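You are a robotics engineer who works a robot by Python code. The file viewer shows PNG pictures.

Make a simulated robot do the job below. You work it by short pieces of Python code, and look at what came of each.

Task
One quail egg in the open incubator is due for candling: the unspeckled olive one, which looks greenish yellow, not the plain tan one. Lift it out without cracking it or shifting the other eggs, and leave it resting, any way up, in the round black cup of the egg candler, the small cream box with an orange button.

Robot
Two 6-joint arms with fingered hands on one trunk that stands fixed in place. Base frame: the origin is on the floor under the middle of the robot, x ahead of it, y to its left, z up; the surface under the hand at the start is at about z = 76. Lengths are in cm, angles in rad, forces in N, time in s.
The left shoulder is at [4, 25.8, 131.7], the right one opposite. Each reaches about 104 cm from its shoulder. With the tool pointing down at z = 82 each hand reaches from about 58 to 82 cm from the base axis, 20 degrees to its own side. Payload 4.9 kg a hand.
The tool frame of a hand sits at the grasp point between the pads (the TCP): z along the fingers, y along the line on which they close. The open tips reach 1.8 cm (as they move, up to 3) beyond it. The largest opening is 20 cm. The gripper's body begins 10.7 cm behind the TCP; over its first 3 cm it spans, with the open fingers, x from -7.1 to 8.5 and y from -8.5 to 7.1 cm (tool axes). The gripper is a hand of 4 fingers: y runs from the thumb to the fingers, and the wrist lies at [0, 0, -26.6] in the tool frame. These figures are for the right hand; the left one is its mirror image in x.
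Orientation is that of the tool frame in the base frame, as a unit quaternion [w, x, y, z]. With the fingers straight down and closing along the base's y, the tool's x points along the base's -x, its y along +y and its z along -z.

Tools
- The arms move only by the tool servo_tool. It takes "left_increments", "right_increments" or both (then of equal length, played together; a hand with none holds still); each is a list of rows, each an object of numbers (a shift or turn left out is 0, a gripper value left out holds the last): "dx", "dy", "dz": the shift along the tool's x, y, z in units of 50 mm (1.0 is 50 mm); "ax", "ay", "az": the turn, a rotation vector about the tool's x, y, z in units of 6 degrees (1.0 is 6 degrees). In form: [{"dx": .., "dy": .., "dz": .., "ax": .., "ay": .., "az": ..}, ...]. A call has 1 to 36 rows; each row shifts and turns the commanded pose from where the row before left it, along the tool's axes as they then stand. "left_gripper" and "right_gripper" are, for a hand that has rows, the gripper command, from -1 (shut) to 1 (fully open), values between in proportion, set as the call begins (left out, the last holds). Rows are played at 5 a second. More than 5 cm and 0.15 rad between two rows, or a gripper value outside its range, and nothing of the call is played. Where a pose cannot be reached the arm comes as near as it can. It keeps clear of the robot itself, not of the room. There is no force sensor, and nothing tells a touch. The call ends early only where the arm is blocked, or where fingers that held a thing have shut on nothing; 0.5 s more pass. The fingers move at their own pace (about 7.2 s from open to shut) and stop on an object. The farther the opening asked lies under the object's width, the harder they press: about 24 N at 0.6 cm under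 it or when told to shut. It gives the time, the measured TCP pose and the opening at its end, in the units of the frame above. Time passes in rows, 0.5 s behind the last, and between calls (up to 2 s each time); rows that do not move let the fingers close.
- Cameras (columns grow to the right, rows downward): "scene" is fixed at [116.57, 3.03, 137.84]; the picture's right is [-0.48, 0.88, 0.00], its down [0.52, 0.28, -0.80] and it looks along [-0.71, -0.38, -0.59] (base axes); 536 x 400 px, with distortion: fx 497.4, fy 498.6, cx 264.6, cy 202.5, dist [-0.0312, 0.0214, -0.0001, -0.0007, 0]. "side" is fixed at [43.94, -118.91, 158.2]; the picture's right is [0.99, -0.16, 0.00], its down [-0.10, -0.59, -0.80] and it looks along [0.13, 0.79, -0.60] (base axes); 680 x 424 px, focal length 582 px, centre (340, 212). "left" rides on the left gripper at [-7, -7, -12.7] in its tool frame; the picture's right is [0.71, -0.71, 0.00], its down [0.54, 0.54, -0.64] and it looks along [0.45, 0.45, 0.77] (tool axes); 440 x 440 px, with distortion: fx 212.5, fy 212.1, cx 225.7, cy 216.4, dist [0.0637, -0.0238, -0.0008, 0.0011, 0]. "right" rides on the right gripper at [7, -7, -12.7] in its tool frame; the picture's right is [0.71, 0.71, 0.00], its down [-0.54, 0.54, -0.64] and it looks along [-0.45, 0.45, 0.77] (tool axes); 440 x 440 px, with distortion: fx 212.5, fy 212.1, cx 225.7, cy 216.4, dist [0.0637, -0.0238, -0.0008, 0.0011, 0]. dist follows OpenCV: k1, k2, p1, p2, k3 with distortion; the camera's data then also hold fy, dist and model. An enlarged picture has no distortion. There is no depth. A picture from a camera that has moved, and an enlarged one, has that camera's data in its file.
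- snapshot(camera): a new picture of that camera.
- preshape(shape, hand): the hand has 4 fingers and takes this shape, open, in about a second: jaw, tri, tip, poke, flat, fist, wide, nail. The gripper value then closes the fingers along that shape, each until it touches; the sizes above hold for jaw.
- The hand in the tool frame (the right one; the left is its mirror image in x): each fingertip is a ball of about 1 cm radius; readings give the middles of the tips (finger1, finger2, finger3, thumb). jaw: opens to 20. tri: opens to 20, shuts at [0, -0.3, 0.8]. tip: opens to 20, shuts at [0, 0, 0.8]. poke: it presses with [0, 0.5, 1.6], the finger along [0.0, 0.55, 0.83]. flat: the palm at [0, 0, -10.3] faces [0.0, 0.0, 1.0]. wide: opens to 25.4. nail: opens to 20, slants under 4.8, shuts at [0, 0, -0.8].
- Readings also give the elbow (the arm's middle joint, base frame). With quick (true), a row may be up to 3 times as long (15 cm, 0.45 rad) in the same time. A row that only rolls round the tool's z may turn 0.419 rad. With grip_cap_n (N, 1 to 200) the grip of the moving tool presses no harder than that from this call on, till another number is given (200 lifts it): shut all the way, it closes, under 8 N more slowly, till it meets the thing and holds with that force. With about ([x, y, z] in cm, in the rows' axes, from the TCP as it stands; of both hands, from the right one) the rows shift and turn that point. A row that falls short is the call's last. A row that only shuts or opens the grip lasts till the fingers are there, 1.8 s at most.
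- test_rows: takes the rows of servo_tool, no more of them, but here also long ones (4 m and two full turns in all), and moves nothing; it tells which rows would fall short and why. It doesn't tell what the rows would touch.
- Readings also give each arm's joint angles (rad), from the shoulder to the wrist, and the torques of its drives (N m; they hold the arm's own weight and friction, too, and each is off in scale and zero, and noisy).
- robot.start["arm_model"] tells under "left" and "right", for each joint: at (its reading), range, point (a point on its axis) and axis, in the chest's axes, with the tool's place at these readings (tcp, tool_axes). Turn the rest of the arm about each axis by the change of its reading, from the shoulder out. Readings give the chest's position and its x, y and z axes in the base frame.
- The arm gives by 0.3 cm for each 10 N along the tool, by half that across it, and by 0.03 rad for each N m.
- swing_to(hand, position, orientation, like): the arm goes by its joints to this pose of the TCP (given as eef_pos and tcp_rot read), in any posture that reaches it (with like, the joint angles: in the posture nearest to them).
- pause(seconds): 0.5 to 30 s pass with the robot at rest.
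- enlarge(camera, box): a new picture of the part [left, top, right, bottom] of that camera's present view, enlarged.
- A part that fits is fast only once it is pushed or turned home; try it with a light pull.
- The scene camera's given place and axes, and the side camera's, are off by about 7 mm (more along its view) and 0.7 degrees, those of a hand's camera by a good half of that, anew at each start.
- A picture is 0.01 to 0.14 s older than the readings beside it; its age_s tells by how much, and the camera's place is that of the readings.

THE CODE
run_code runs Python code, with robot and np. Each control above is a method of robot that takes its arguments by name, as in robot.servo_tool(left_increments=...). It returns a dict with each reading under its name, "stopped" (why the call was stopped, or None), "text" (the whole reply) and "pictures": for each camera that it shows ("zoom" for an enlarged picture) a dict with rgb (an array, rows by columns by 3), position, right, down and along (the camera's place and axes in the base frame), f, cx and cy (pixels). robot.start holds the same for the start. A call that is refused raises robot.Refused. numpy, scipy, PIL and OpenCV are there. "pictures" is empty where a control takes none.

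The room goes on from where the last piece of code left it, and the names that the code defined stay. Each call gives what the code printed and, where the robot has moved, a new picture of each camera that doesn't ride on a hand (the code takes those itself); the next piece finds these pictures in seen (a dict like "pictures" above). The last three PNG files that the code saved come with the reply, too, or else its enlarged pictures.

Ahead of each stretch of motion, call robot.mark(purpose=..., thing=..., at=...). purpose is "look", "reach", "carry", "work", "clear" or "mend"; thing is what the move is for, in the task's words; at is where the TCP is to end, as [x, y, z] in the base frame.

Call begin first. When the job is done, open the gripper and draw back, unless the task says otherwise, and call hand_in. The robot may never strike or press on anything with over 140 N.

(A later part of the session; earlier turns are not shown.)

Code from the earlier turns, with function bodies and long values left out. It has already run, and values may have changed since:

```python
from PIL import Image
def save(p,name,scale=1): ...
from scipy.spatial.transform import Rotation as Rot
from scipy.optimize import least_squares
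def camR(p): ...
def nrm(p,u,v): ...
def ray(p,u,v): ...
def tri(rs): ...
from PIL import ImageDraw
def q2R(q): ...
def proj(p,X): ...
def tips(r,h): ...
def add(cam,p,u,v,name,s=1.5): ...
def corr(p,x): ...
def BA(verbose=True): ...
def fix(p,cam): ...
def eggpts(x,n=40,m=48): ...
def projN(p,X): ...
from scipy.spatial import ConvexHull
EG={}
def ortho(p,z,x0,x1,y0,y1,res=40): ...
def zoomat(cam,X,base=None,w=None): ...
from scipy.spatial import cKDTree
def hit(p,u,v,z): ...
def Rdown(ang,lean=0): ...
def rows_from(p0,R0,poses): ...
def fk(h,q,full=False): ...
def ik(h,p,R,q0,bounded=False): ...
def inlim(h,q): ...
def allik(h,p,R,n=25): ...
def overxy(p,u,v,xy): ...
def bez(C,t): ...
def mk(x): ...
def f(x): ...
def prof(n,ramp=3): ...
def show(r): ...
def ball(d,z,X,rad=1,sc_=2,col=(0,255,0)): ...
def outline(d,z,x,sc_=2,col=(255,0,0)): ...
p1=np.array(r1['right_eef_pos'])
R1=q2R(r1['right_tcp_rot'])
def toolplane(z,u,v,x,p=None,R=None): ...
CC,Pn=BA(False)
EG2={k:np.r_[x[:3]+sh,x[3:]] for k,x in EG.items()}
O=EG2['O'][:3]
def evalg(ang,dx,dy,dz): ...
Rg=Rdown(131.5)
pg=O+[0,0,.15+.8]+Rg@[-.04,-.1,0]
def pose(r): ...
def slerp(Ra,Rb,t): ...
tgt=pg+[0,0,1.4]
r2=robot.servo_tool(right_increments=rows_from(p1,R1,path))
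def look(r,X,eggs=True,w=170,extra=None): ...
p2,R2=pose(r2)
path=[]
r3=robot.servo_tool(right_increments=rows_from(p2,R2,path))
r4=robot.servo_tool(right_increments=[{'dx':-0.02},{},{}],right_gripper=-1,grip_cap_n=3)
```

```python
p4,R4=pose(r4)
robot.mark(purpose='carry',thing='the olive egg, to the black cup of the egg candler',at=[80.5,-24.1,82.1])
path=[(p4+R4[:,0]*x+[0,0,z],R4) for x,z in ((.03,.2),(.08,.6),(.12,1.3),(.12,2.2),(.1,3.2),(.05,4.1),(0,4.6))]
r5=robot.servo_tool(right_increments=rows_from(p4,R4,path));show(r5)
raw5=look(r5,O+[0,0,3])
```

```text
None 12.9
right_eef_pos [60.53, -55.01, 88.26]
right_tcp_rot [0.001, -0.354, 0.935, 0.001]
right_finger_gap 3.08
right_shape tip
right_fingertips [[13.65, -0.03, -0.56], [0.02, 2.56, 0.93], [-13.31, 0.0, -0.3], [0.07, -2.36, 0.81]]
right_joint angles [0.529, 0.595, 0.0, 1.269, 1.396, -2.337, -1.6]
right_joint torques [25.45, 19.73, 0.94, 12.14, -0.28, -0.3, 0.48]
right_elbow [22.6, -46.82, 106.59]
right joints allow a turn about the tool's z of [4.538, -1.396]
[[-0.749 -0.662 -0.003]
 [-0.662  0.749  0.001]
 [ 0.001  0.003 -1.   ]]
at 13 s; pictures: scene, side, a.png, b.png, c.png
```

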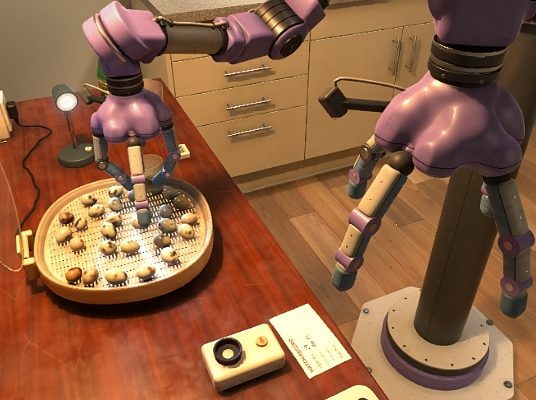

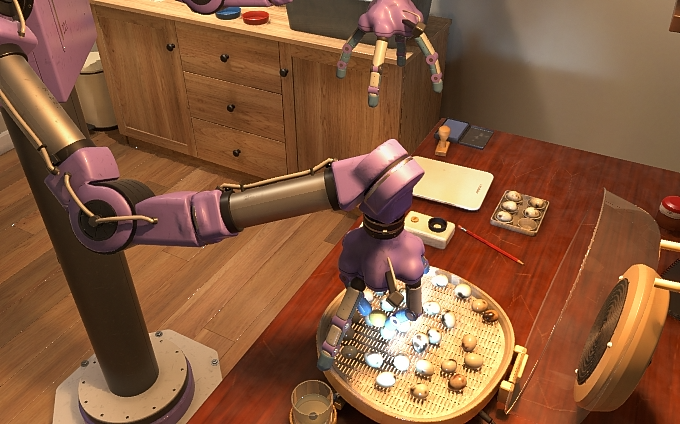

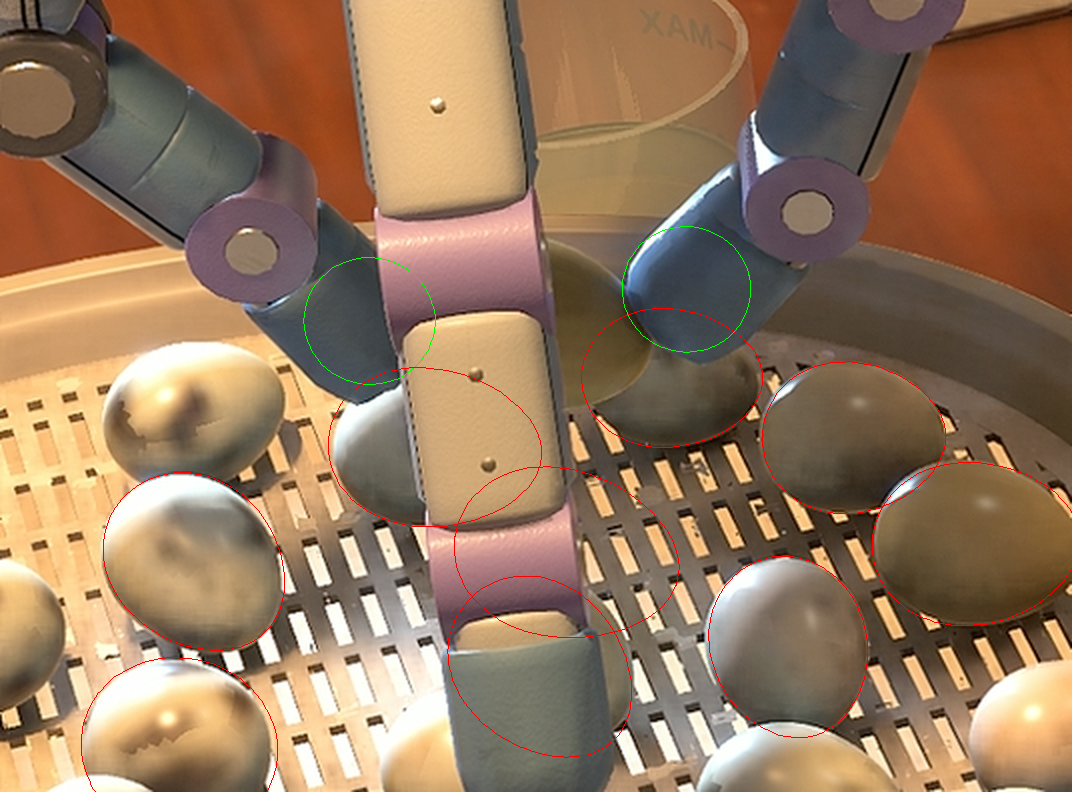

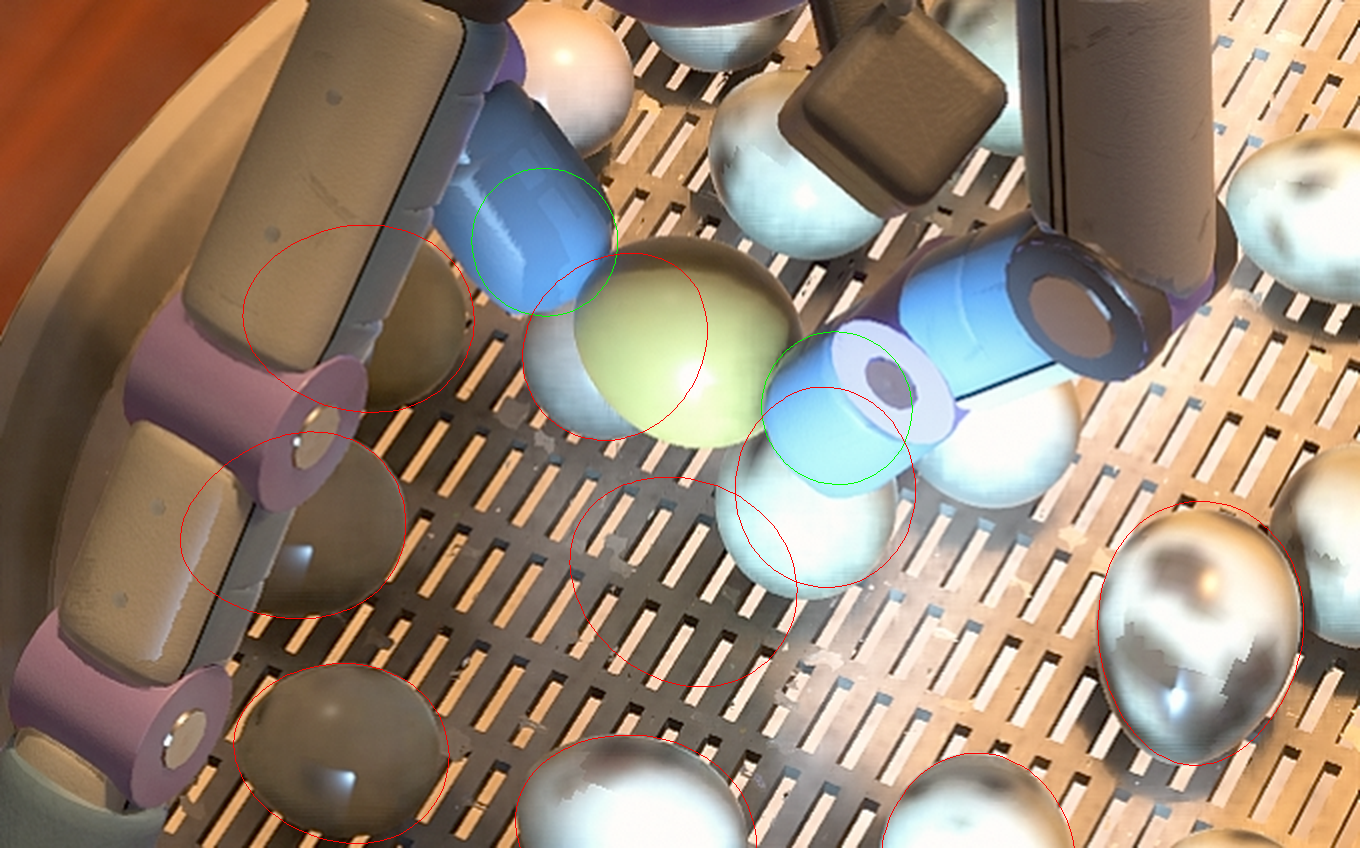

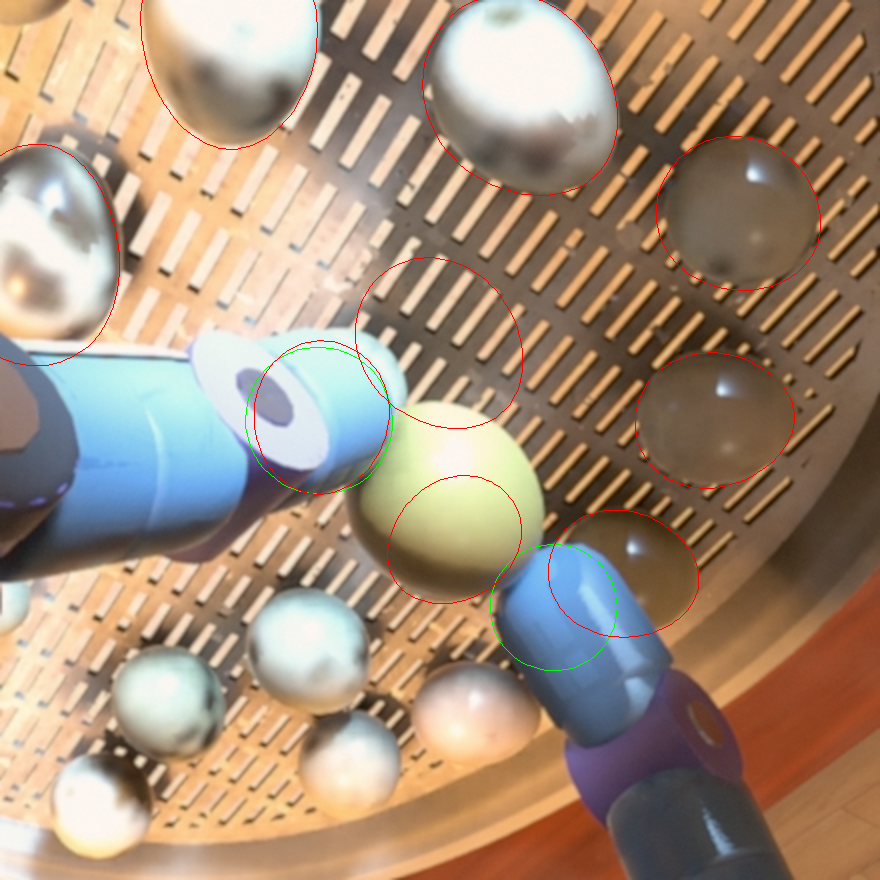

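```python
p5,R5=pose(r5)
def fit_egg(raw,cs,x0):
    vs={c:fix(raw[c],c) for c in cs}
    def mkx(x): return np.r_[x[:3],EG['O'][3:5],x[3:5],EG['O'][7]]
    def f(x):
        X=eggpts(mkx(x));r=[]
        for c,pts in cs.items():
            h=ConvexHull(projN(vs[c],X)).equations;q=np.array(pts)/2
            r.append((q@h[:,:2].T+h[:,2]).max(1))
        return np.concatenate(r)
    s=least_squares(f,x0,diff_step=1e-4);return mkx(s.x),np.std(s.fun)
e5,sd5=fit_egg(raw5,{'scene':[(552,241),(585,255),(615,282),(650,350),(635,382),(605,401),(570,407)],
 'side':[(575,330),(590,280),(630,247),(680,236),(730,246),(775,280),(800,325),(755,438),(705,448),(650,435),(605,402),(583,365)],
 'right':[(410,408),(440,401),(480,412),(520,450),(542,495),(543,530),(490,596),(450,603),(400,588),(365,550),(350,505)]},np.r_[p5-[0,0,1.1],2.1,.5])
print(e5[:3],np.degrees(e5[5:7]),sd5,'in tool',R5.T@(e5[:3]-p5))
z=fix(raw5['scene'],'scene')
for n,uv in dict(f=(692,295),t=(372,330)).items(): print(n,toolplane(z,uv[0]/2,uv[1]/2,0.03,p5,R5).round(2))
X=eggpts(e5,200,200);tr=cKDTree(X);cs=[]
for c in tips(r5,'right')[[1,3]]:
    d,i=tr.query(c);cs.append((X[i],(X[i]-c)/d));print(d)
l=cs[1][0]-cs[0][0];l/=np.linalg.norm(l);print(np.degrees(np.arccos([cs[0][1]@l,-cs[1][1]@l])),R5.T@(cs[0][1]+cs[1][1]))
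s_=robot.snapshot(camera='right');print(s_['text'])
raw5b=look(r5,O+[0,0,3],eggs=False,extra=lambda d,z:outline(d,z,e5))
```

```text
[ 60.3820955  -54.90598209  87.02797158] [114.20065331  20.9683673 ] 1.2295050728220922 in tool [0.04510623 0.17445817 1.23211983]
f [0.03 2.63 1.05]
t [ 0.03 -2.35  0.95]
0.7940113791377819
0.8001426416937653
[24.02634157  5.9174349 ] [-0.03217303  0.04578009  0.41009495]
taken
at 13 s; pictures: a.png, b.png, c.png
```

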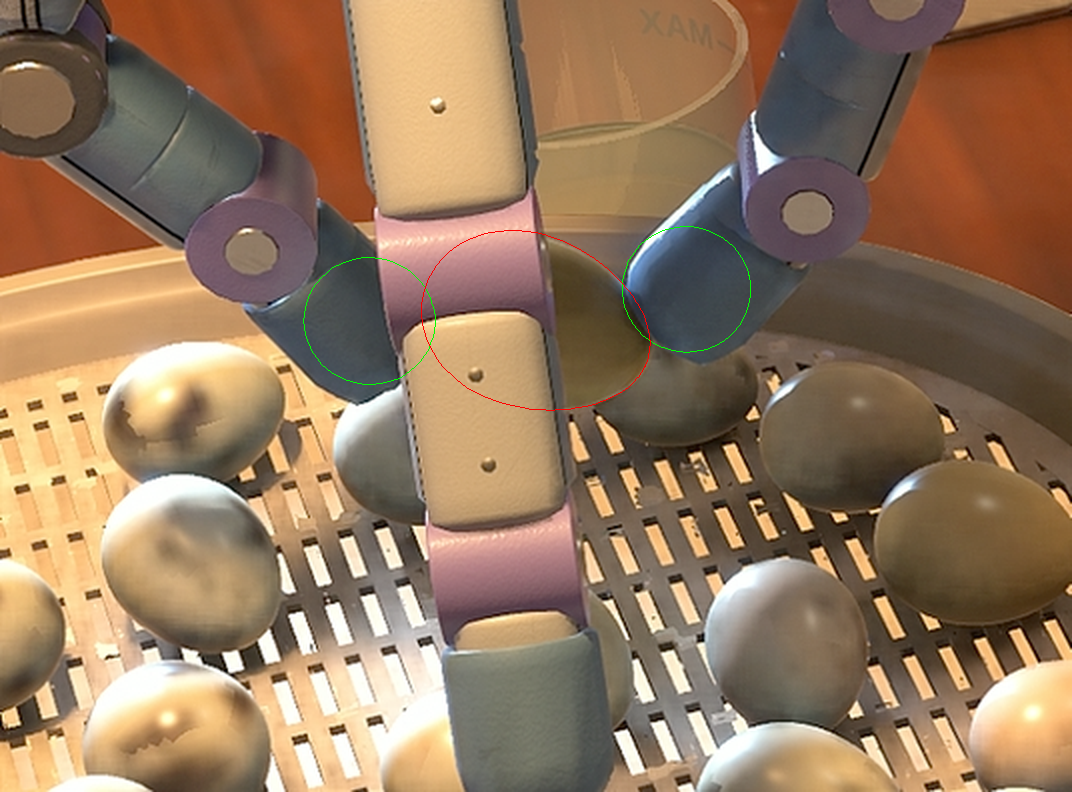

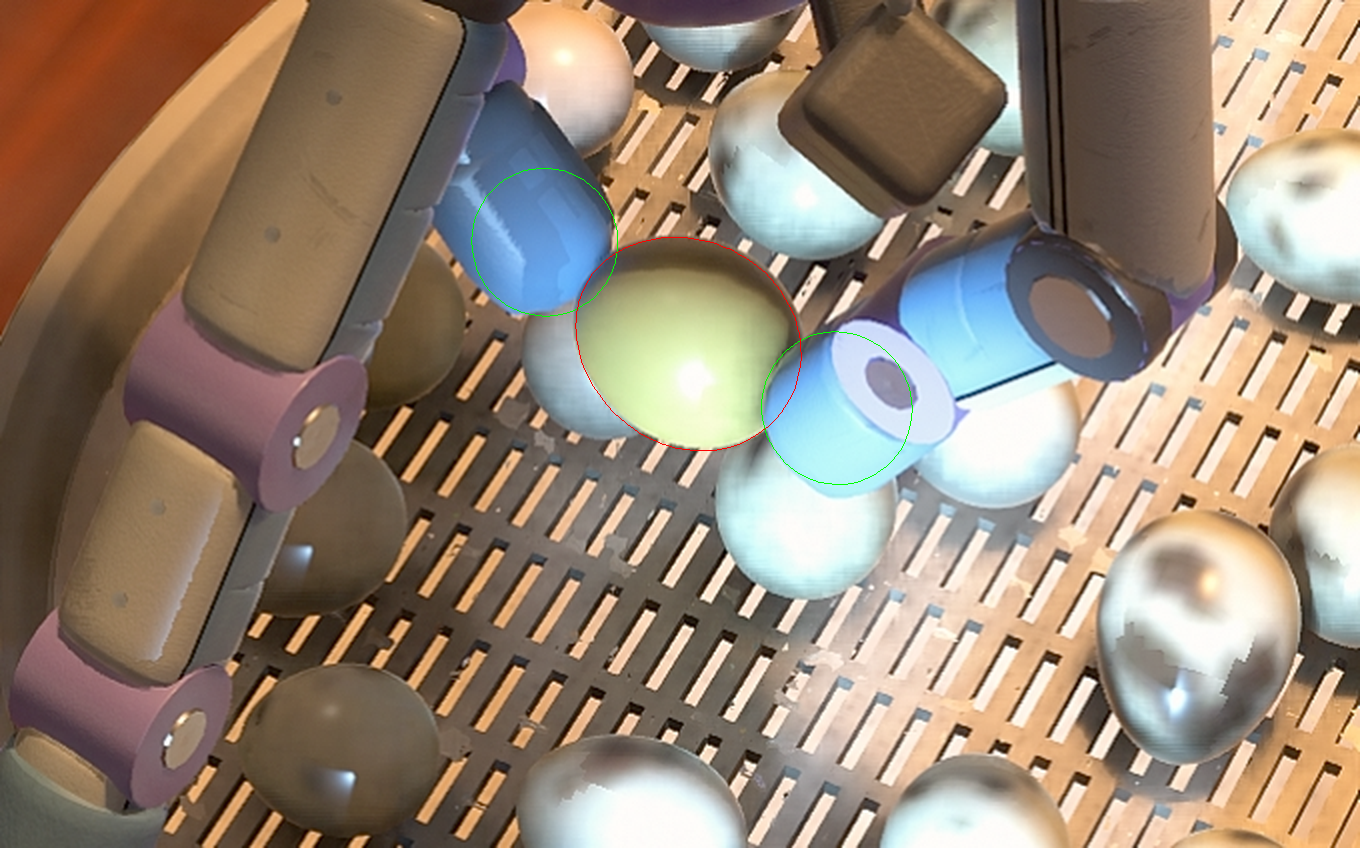

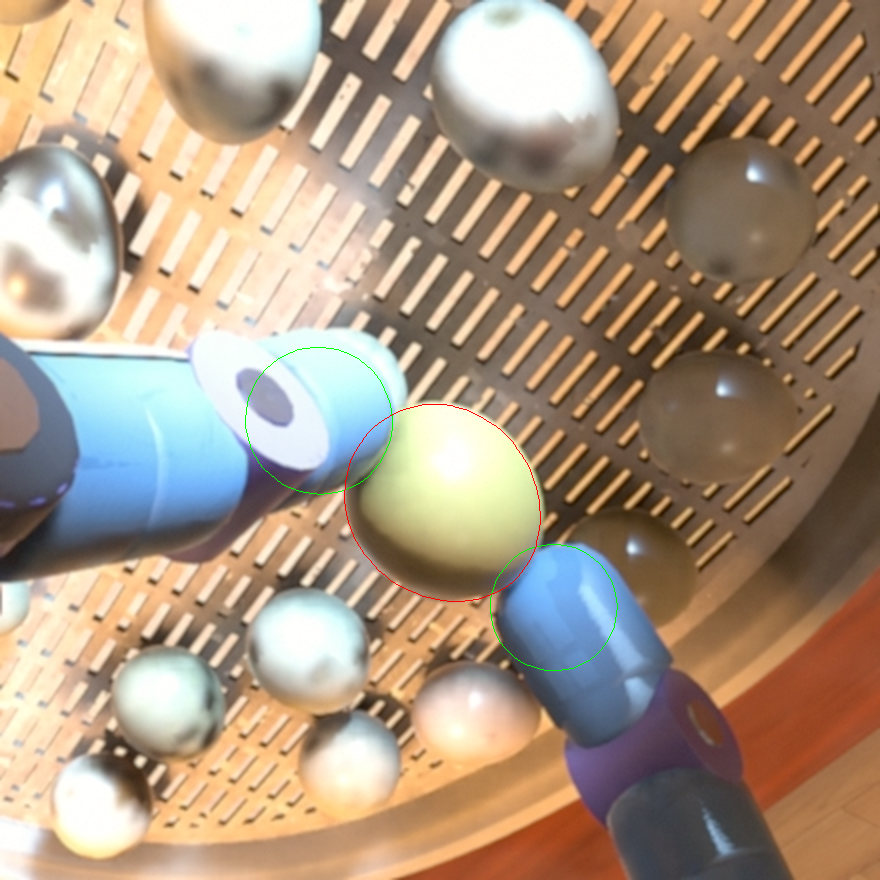

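```python
box=[190,160,290,260]
ha=robot.enlarge(camera='right',box=box)['pictures']['zoom']
r6=robot.pause(seconds=0.5);show(r6)
hb=robot.enlarge(camera='right',box=box)['pictures']['zoom']
raw6=look(r6,O+[0,0,3],eggs=False,extra=lambda d,z:(outline(d,z,e5),outline(d,z,EG2['N1'])))
A=ha['rgb'].astype(float);B=hb['rgb'].astype(float)
Image.fromarray(np.hstack([A,B,np.clip(128+3*(B-A),0,255)]).astype(np.uint8)).save('c.png')
```

```text
None 13.4
right_eef_pos [60.54, -55.01, 88.23]
right_tcp_rot [0.0, -0.354, 0.935, 0.001]
right_finger_gap 3.08
right_shape tip
right_fingertips [[13.65, -0.03, -0.56], [0.02, 2.56, 0.93], [-13.31, 0.0, -0.3], [0.07, -2.36, 0.81]]
right_joint angles [0.531, 0.595, 0.0, 1.267, 1.396, -2.339, -1.602]
right_joint torques [24.49, 20.11, 0.26, 13.0, -0.3, -0.14, 0.29]
right_elbow [22.31, -46.86, 106.74]
[[-0.749 -0.662 -0.001]
 [-0.662  0.749  0.002]
 [-0.001  0.002 -1.   ]]
at 13 s; pictures: scene, side, a.png, b.png, c.png
```

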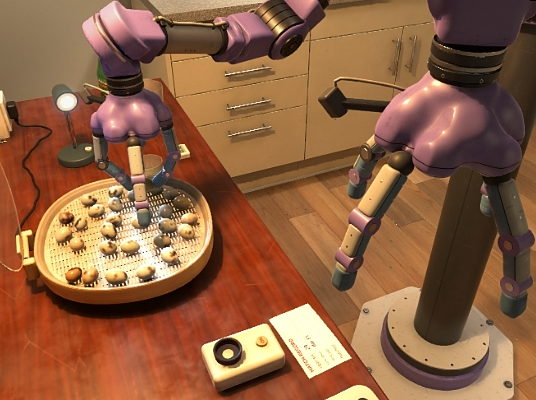

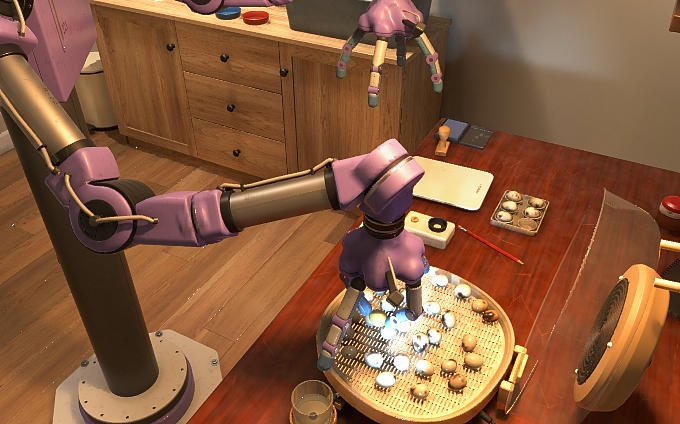

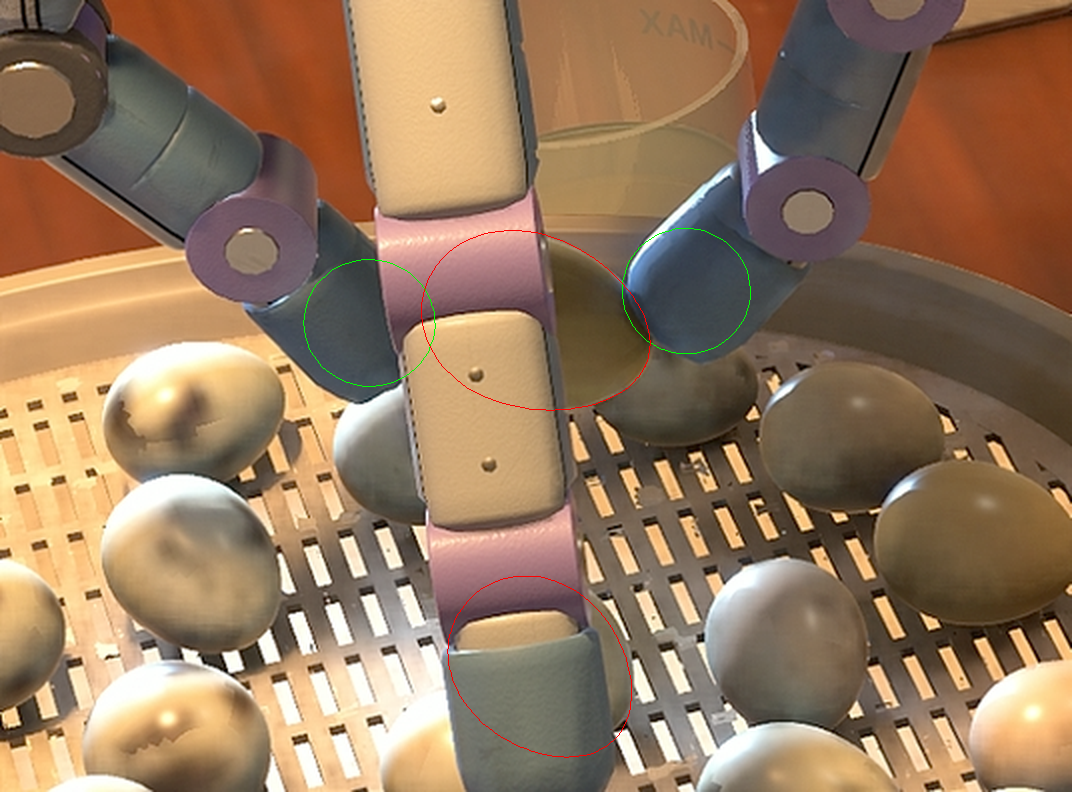

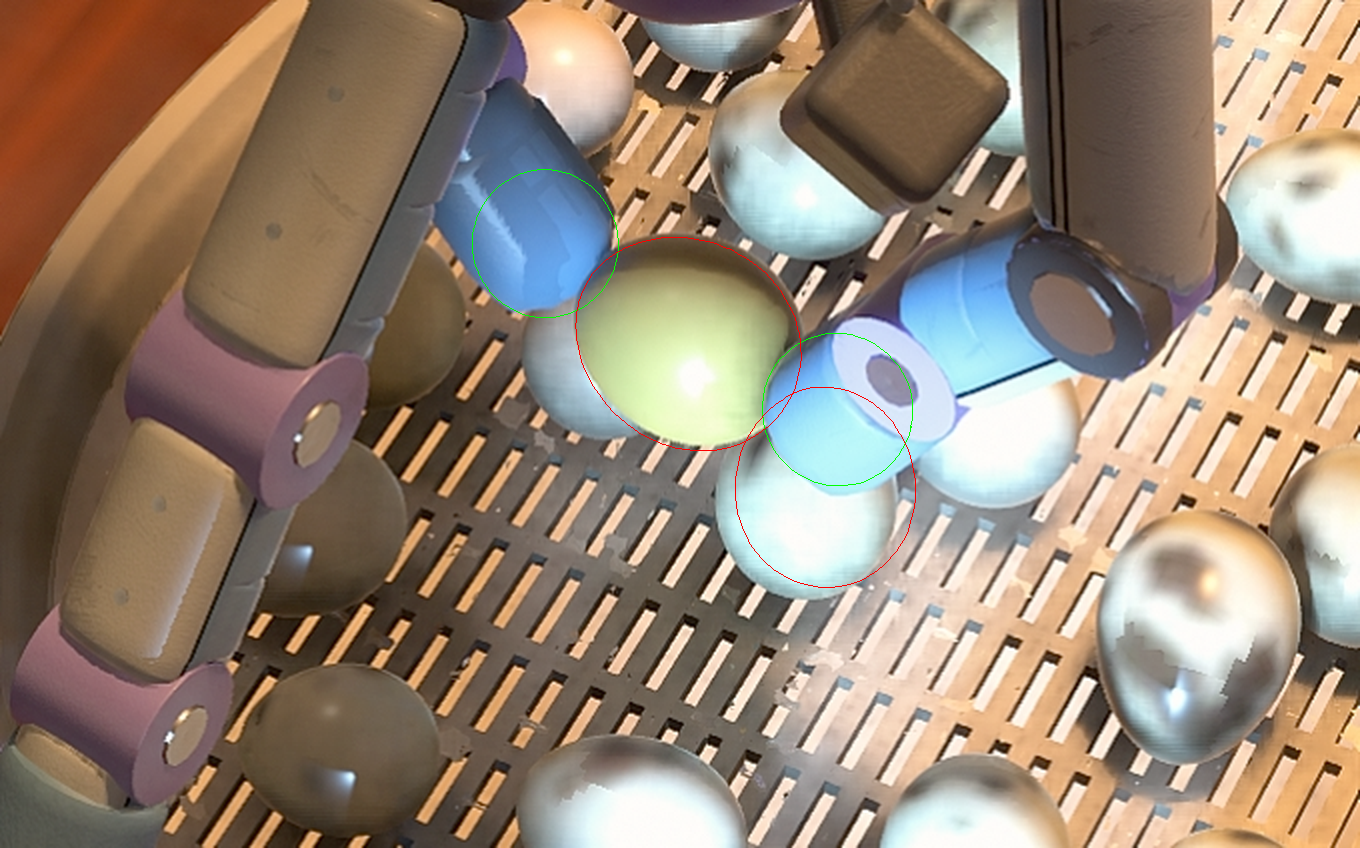

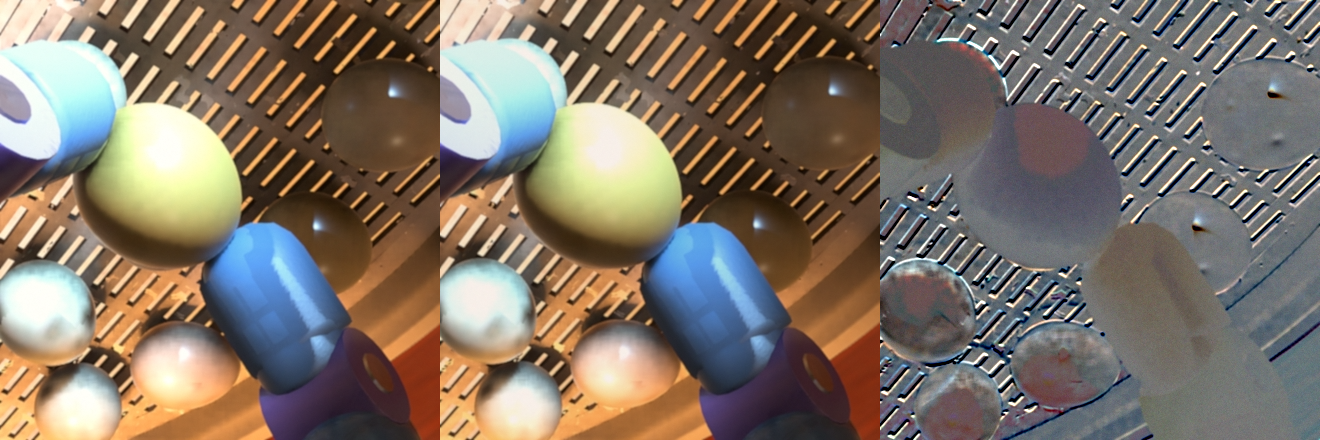

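```python
p6,R6=pose(r6)
eT=R5.T@(e5[:3]-p5);eR=R5.T@Rot.from_euler('ZY',e5[5:7]).as_matrix()
cup=Pn['cup'].copy();print(cup,Pn['lens'])
Rp_=Rdown(108,11)
pabove=np.r_[cup[:2],83.0]-Rp_@eT;pplace=np.r_[cup[:2],81.15]-Rp_@eT;print(pabove,pplace)
n=22;s=np.linspace(0,1,n+1)[1:];s=3*s**2-2*s**3
Cp=np.array([p6,p6+[3,6,3.0],pabove+[-2,-3,9],pabove])
PP=bez(Cp,s);Rstart=Rg
carry=[(p,slerp(R6,Rp_,t)) for p,t in zip(PP,s)]
ft=np.array(r6['right_fingertips']);q=np.array(r6['right_joint angles'])
for p,R in carry:
    q,e=ik('right',p,R,q);print(p.round(1),(p+ft@R.T)[[0,2]].round(1).tolist(),q.round(2),round(e,2))
print(robot.test_rows(right_increments=rows_from(p6,R6,carry+[(pplace-[0,0,.3],Rp_),(pplace+[-3,-1,12],Rp_)]))['text'])
```

```text
[ 80.6059043  -24.05128955  80.42422574] [ 80.60189571 -24.05387497  79.36827017]
[ 80.47833229 -24.27617639  84.21808899] [ 80.47833229 -24.27617639  82.36808899]
[ 60.6 -54.9  88.3] [[50.4, -63.9, 88.8], [70.6, -46.1, 88.6]] [ 0.53  0.6   0.    1.28  1.4  -2.35 -1.59] 0.0
[ 60.8 -54.6  88.4] [[50.5, -63.5, 88.9], [70.8, -45.8, 88.8]] [ 0.53  0.59  0.    1.28  1.4  -2.35 -1.58] 0.0
[ 61.1 -54.   88.7] [[50.7, -62.8, 89.1], [71.2, -45.4, 89.1]] [ 0.53  0.58  0.    1.29  1.4  -2.36 -1.55] 0.0
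[ 61.6 -53.1  89. ] [[51.1, -61.8, 89.3], [71.9, -44.7, 89.5]] [ 0.54  0.57  0.    1.29  1.4  -2.37 -1.52] 0.0
[ 62.3 -51.9  89.3] [[51.6, -60.4, 89.5], [72.7, -43.6, 90.0]] [ 0.56  0.54  0.    1.3   1.39 -2.38 -1.49] 0.0
[ 63.2 -50.4  89.7] [[52.4, -58.6, 89.8], [73.8, -42.3, 90.5]] [ 0.57  0.51  0.    1.3   1.38 -2.39 -1.45] 0.0
[ 64.4 -48.5  90.1] [[53.4, -56.5, 90.0], [75.2, -40.7, 91.0]] [ 0.6   0.47  0.    1.29  1.35 -2.4  -1.41] 0.0
[ 65.8 -46.3  90.4] [[54.6, -54.0, 90.2], [76.7, -38.8, 91.5]] [ 0.62  0.42  0.    1.28  1.31 -2.4  -1.37] 0.0
[ 67.4 -43.8  90.6] [[55.9, -51.3, 90.2], [78.5, -36.6, 91.9]] [ 0.65  0.37  0.    1.26  1.25 -2.39 -1.35] 0.0
[ 69.1 -41.2  90.7] [[57.5, -48.3, 90.2], [80.4, -34.3, 92.2]] [ 0.69  0.31  0.    1.23  1.18 -2.36 -1.33] 0.0
[ 70.9 -38.5  90.7] [[59.1, -45.3, 90.0], [82.4, -31.9, 92.3]] [ 0.72  0.25  0.    1.19  1.1  -2.32 -1.32] 0.0
[ 72.6 -35.9  90.5] [[60.6, -42.3, 89.6], [84.3, -29.6, 92.3]] [ 0.75  0.2   0.    1.14  1.02 -2.26 -1.32] 0.0
[ 74.3 -33.4  90.2] [[62.2, -39.5, 89.1], [86.1, -27.5, 92.1]] [ 0.79  0.15  0.    1.08  0.94 -2.19 -1.32] 0.0
[ 75.8 -31.1  89.6] [[63.5, -36.9, 88.3], [87.8, -25.5, 91.7]] [ 0.82  0.11  0.    1.01  0.86 -2.12 -1.33] 0.0
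[ 77.2 -29.2  88.9] [[64.7, -34.7, 87.5], [89.2, -23.9, 91.2]] [ 0.85  0.08  0.    0.95  0.79 -2.04 -1.33] 0.0
[ 78.2 -27.6  88.1] [[65.7, -32.8, 86.5], [90.4, -22.6, 90.5]] [ 0.87  0.05  0.    0.88  0.74 -1.97 -1.34] 0.0
[ 79.1 -26.4  87.2] [[66.4, -31.3, 85.5], [91.3, -21.6, 89.7]] [ 0.89  0.03  0.    0.83  0.69 -1.9  -1.35] 0.0
[ 79.7 -25.5  86.3] [[67.0, -30.1, 84.5], [91.9, -21.0, 88.9]] [ 0.91  0.02  0.    0.78  0.65 -1.84 -1.35] 0.0
[ 80.1 -24.9  85.5] [[67.3, -29.3, 83.6], [92.4, -20.6, 88.2]] [ 0.92  0.01  0.    0.74  0.62 -1.79 -1.36] 0.0
[ 80.3 -24.5  84.8] [[67.5, -28.8, 82.8], [92.7, -20.4, 87.6]] [ 0.92  0.    0.    0.71  0.6  -1.75 -1.36] 0.0
[ 80.4 -24.3  84.4] [[67.6, -28.6, 82.3], [92.8, -20.3, 87.2]] [ 0.92  0.    0.    0.7   0.59 -1.73 -1.36] 0.0
[ 80.5 -24.3  84.2] [[67.6, -28.5, 82.2], [92.8, -20.3, 87.1]] [ 0.92  0.    0.    0.69  0.59 -1.72 -1.36] 0.0
every row is in reach
right fingertips at the last pose, as now bent (base frame): [[64.7, -29.5, 92.1], [76.9, -22.8, 93.4], [89.9, -21.3, 97.0], [78.4, -27.6, 93.4]]
at 13 s; pictures: scene, side
```

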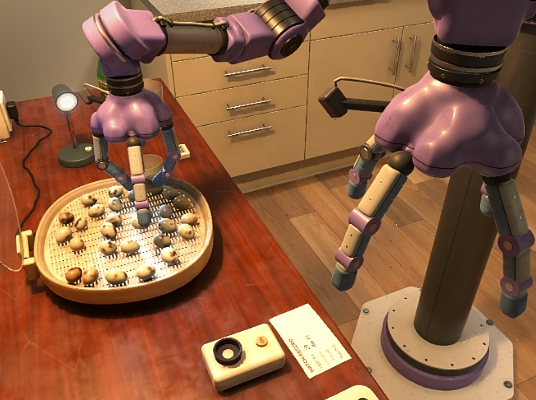

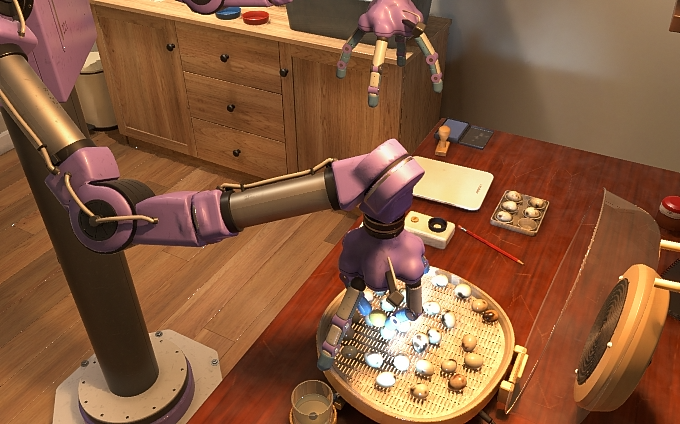

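```python
robot.mark(purpose='carry',thing='the olive egg, to the black cup of the egg candler',at=pplace.round(2).tolist())
r7=robot.servo_tool(right_increments=rows_from(p6,R6,carry));show(r7)
def egg_at(r):
    p,R=pose(r);a=(R@eR)[:,0];return np.r_[p+R@eT,EG['O'][3:5],np.arctan2(a[1],a[0]),-np.arcsin(a[2]),EG['O'][7]]
def drawcup(d,z,c=None):
    c=cup if c is None else c
    for rad in (2.08,1.75):
        for t in np.linspace(0,6.28,40):
            u,v=2*proj(z,c+[rad*np.cos(t),rad*np.sin(t),0.03]);d.ellipse([u-1.5,v-1.5,u+1.5,v+1.5],fill='cyan')
raw7=look(r7,cup+[0,0,1.5],eggs=False,w=130,extra=lambda d,z:(outline(d,z,egg_at(r7)),drawcup(d,z)))
print(egg_at(r7))
```

```text
None 18.3
right_eef_pos [80.58, -24.28, 84.04]
right_tcp_rot [0.094, -0.156, 0.983, 0.014]
right_finger_gap 3.14
right_shape tip
right_fingertips [[13.43, 0.02, -0.35], [0.02, 2.56, 0.93], [-13.15, 0.01, -0.19], [0.07, -2.36, 0.81]]
right_joint angles [0.925, 0.0, 0.0, 0.686, 0.583, -1.717, -1.365]
right_joint torques [35.22, 0.96, 0.35, 15.62, -0.22, 0.21, 0.4]
right_elbow [35.87, -25.93, 111.87]
right joints allow a turn about the tool's z of [4.363, -1.571]
[[-0.934 -0.304 -0.189]
 [-0.309  0.951 -0.002]
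 [ 0.18   0.057 -0.982]]
[ 80.70629907 -24.05775176  82.82129423   1.80963839   1.36836549
   1.52132844   0.30722843   0.10579739]
at 18 s; pictures: scene, side, a.png, b.png, c.png
```

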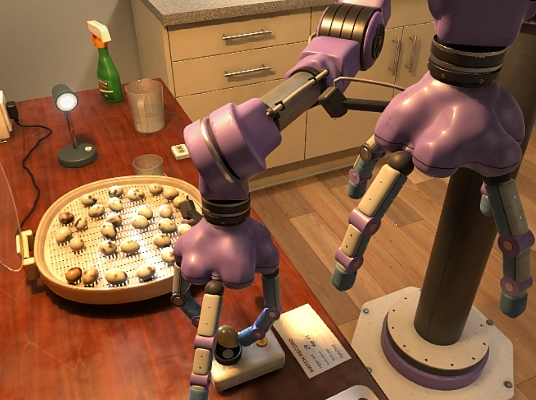

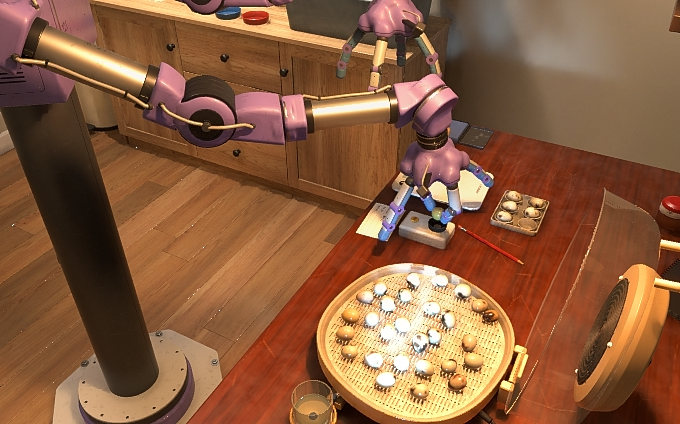

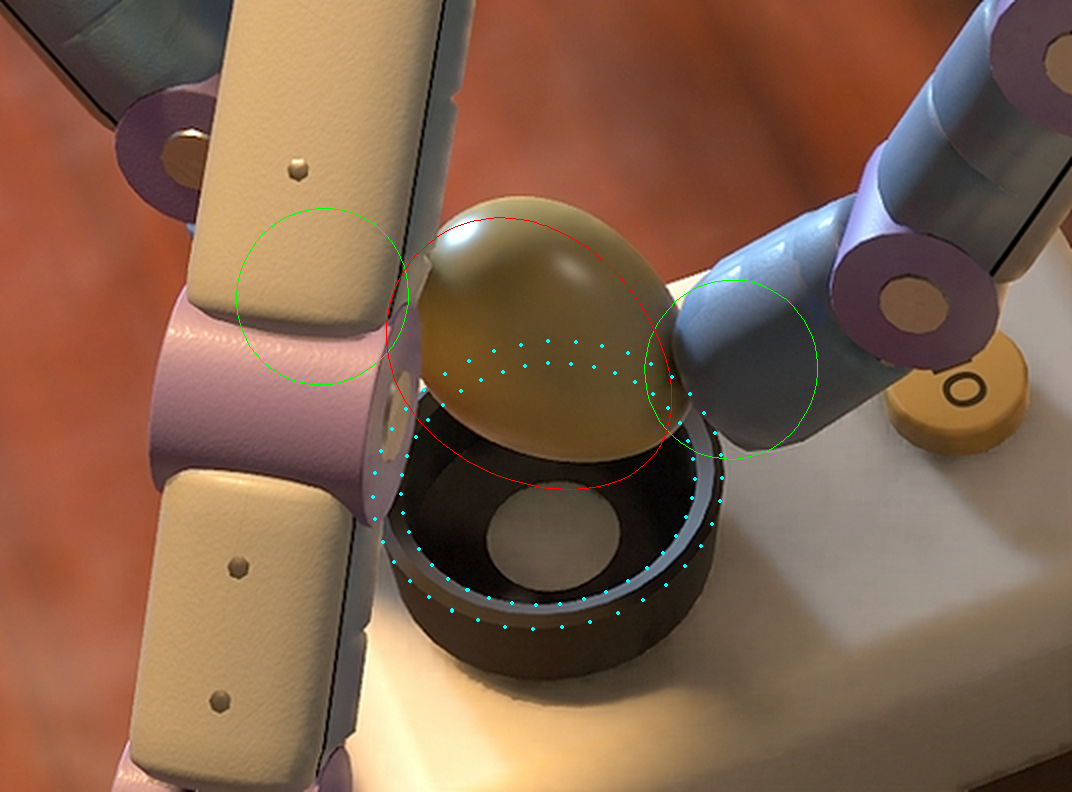

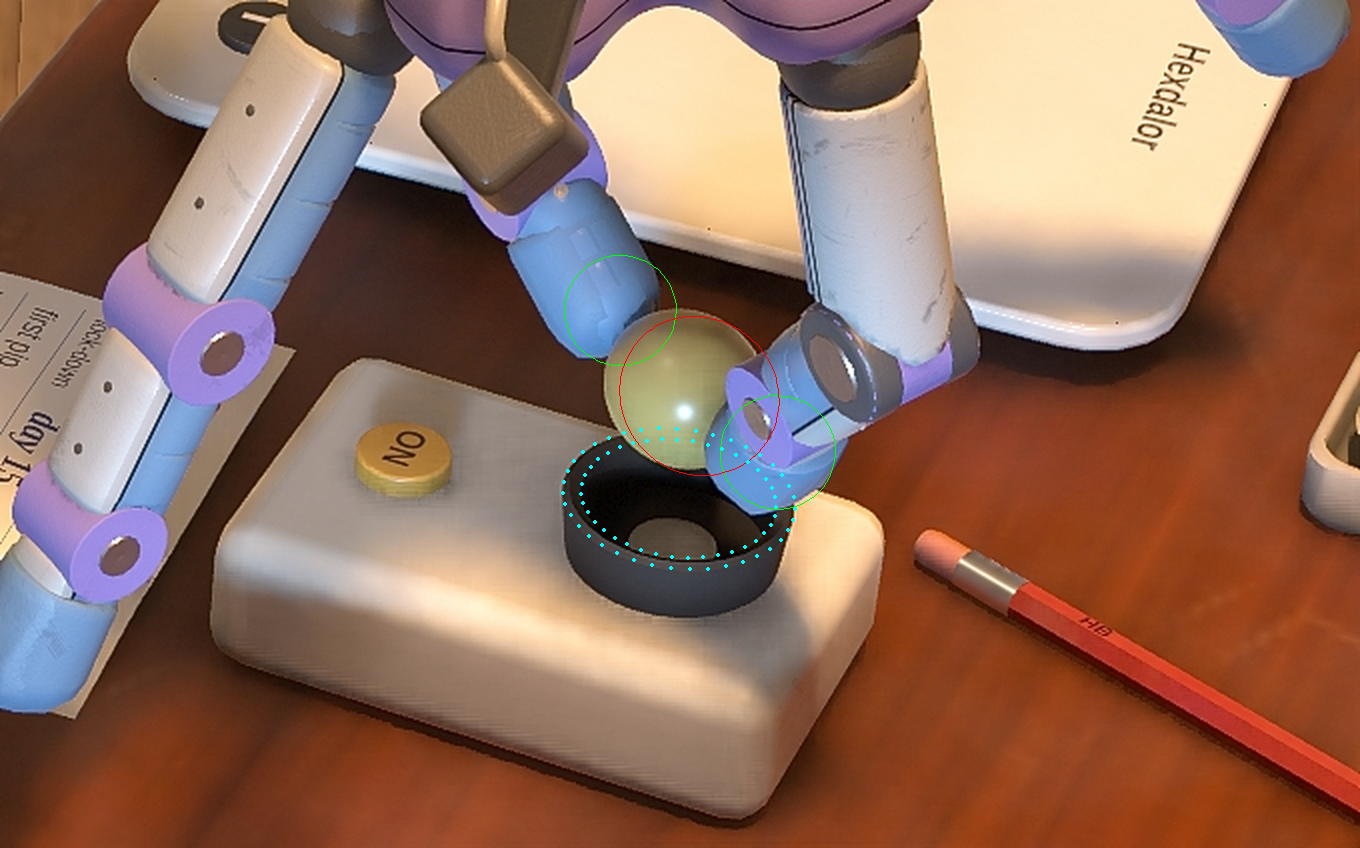

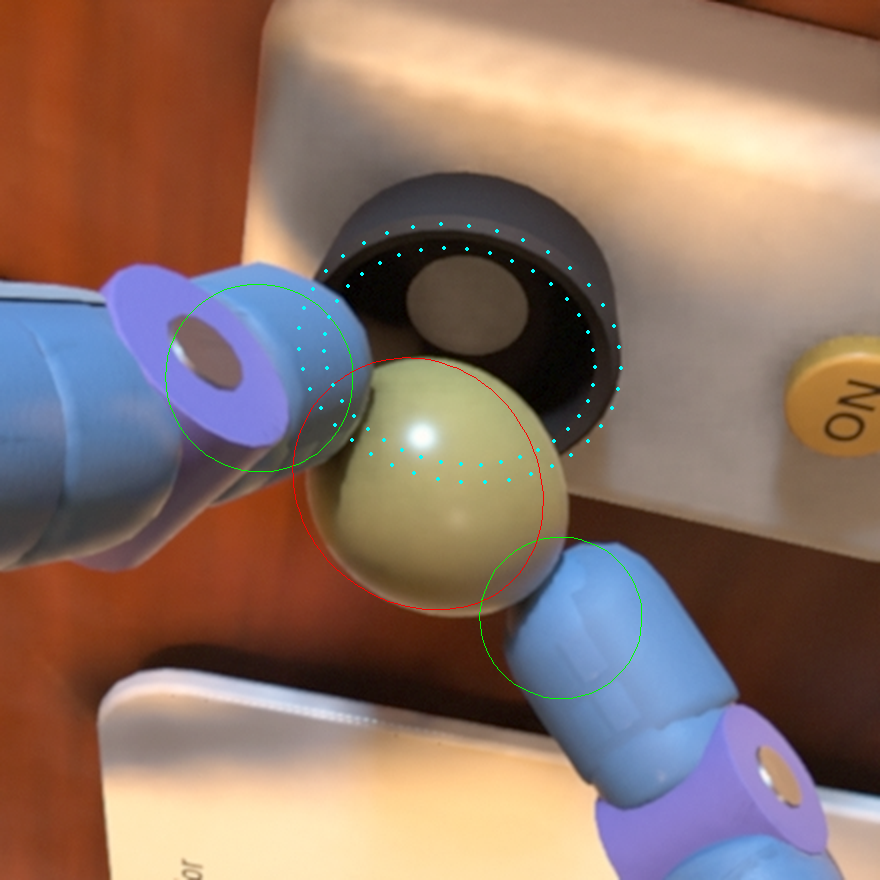

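```python
e7,s7=fit_egg(raw7,{'scene':[(440,230),(475,205),(525,196),(580,208),(630,245),(670,298),(691,405),(672,436),(640,455),(590,461),(530,455),(470,428),(425,382)],
 'side':[(604,385),(612,350),(640,320),(685,309),(725,319),(752,343),(700,469),(665,466),(630,445),(611,415)]},np.r_[80.5,-23.8,82.9,1.6,.3])
print(e7[:3],np.degrees(e7[5:7]),s7)
zs,zd_=fix(raw7['scene'],'scene'),fix(raw7['side'],'side')
f2,e=tri([ray(zs,764/2,358/2),ray(zd_,603/2,301/2)]);print('finger',f2,e)
p7,R7=pose(r7)
th=p7+R7@toolplane(zd_,765/2,456/2,(R7.T@(f2-p7))[0],p7,R7);print('thumb',th)
t=np.linspace(0,2*np.pi,240)
prof_=[(2.08,80.42),(2.0,80.49),(1.92,80.54),(1.83,80.5),(1.75,80.44),(1.72,80.1),(1.69,79.8)]
rim=np.vstack([np.c_[cup[0]+a*np.cos(t),cup[1]+a*np.sin(t),0*t+z] for a,z in prof_]);trr=cKDTree(rim)
X=eggpts(e7,100,100)
for dy in (0,-.05,-.1):
  for zc_ in (81.4,81.3,81.2,81.1,81.0):
    dl=np.r_[cup[:2]+[0,dy],zc_]-e7[:3]
    print(dy,zc_,dl.round(2),'tips',(trr.query([f2+dl,th+dl])[0]-1).round(2),'egg-wall',trr.query(X+dl)[0].min().round(2),'egg-floor',((X+dl)[:,2].min()-79.37).round(2))
```

```text
[ 80.41890955 -23.96409579  82.97748873] [91.13605886 18.22861276] 0.8760977494001945
finger [ 79.67324656 -21.52732821  83.17932519] [0.01, 0.01]
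thumb [ 81.25569096 -26.27568041  83.00428361]
0 81.4 [ 0.19 -0.09 -1.58] tips [0.23 0.04] egg-wall 0.22 egg-floor 0.66
0 81.3 [ 0.19 -0.09 -1.68] tips [ 0.15 -0.05] egg-wall 0.16 egg-floor 0.56
0 81.2 [ 0.19 -0.09 -1.78] tips [ 0.06 -0.13] egg-wall 0.11 egg-floor 0.46
0 81.1 [ 0.19 -0.09 -1.88] tips [-0.02 -0.21] egg-wall 0.06 egg-floor 0.36
0 81.0 [ 0.19 -0.09 -1.98] tips [-0.1  -0.29] egg-wall 0.03 egg-floor 0.26
-0.05 81.4 [ 0.19 -0.14 -1.58] tips [0.21 0.06] egg-wall 0.26 egg-floor 0.66
-0.05 81.3 [ 0.19 -0.14 -1.68] tips [ 0.12 -0.02] egg-wall 0.2 egg-floor 0.56
-0.05 81.2 [ 0.19 -0.14 -1.78] tips [ 0.04 -0.11] egg-wall 0.15 egg-floor 0.46
-0.05 81.1 [ 0.19 -0.14 -1.88] tips [-0.05 -0.19] egg-wall 0.11 egg-floor 0.36
-0.05 81.0 [ 0.19 -0.14 -1.98] tips [-0.13 -0.26] egg-wall 0.08 egg-floor 0.26
-0.1 81.4 [ 0.19 -0.19 -1.58] tips [0.19 0.09] egg-wall 0.3 egg-floor 0.66
-0.1 81.3 [ 0.19 -0.19 -1.68] tips [0.1 0. ] egg-wall 0.24 egg-floor 0.56
-0.1 81.2 [ 0.19 -0.19 -1.78] tips [ 0.01 -0.08] egg-wall 0.19 egg-floor 0.46
-0.1 81.1 [ 0.19 -0.19 -1.88] tips [-0.07 -0.16] egg-wall 0.13 egg-floor 0.36
-0.1 81.0 [ 0.19 -0.19 -1.98] tips [-0.16 -0.23] egg-wall 0.08 egg-floor 0.26
at 18 s; pictures: none, as the robot has not moved
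```

```python
dl=np.array([.15,-.15,-1.82])
Rt=R7@Rot.from_rotvec([np.radians(1.2),0,0]).as_matrix()
eT7=R7.T@(e7[:3]-p7);pt=e7[:3]+dl-Rt@eT7;print(pt,(Rt@[0,2.6,0])[2]-(R7@[0,2.6,0])[2])
robot.mark(purpose='carry',thing='the olive egg, into the black cup of the egg candler',at=pt.round(2).tolist())
path=[(np.r_[p7[:2]+(pt-p7)[:2]*l,p7[2]+(pt-p7)[2]*t],slerp(R7,Rt,l)) for t,l in ((.15,.5),(.4,1),(.65,1),(.82,1),(.93,1),(1,1))]
r8=robot.servo_tool(right_increments=rows_from(p7,R7,path));show(r8)
e8=e7.copy();e8[:3]+=dl
raw8=look(r8,cup+[0,0,1.0],eggs=False,w=130,extra=lambda d,z:(outline(d,z,e8),drawcup(d,z)))
```

```text
[ 80.72199679 -24.4097773   82.22698045] -0.05346533510517791
None 19.9
right_eef_pos [80.69, -24.46, 82.26]
right_tcp_rot [0.097, -0.153, 0.983, 0.006]
right_finger_gap 3.1
right_shape tip
right_fingertips [[13.05, -0.05, -0.21], [0.04, 2.58, 0.7], [-13.06, -0.01, -0.21], [0.05, -2.56, 0.94]]
right_joint angles [0.941, -0.003, 0.0, 0.614, 0.529, -1.634, -1.393]
right_joint torques [33.78, 1.85, 0.36, 13.77, -0.19, 0.25, 0.43]
right_elbow [36.08, -25.95, 112.5]
right joints allow a turn about the tool's z of [4.363, -1.571]
[[-0.934 -0.3   -0.193]
 [-0.302  0.953 -0.018]
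 [ 0.189  0.042 -0.981]]
at 20 s; pictures: scene, side, a.png, b.png, c.png
```

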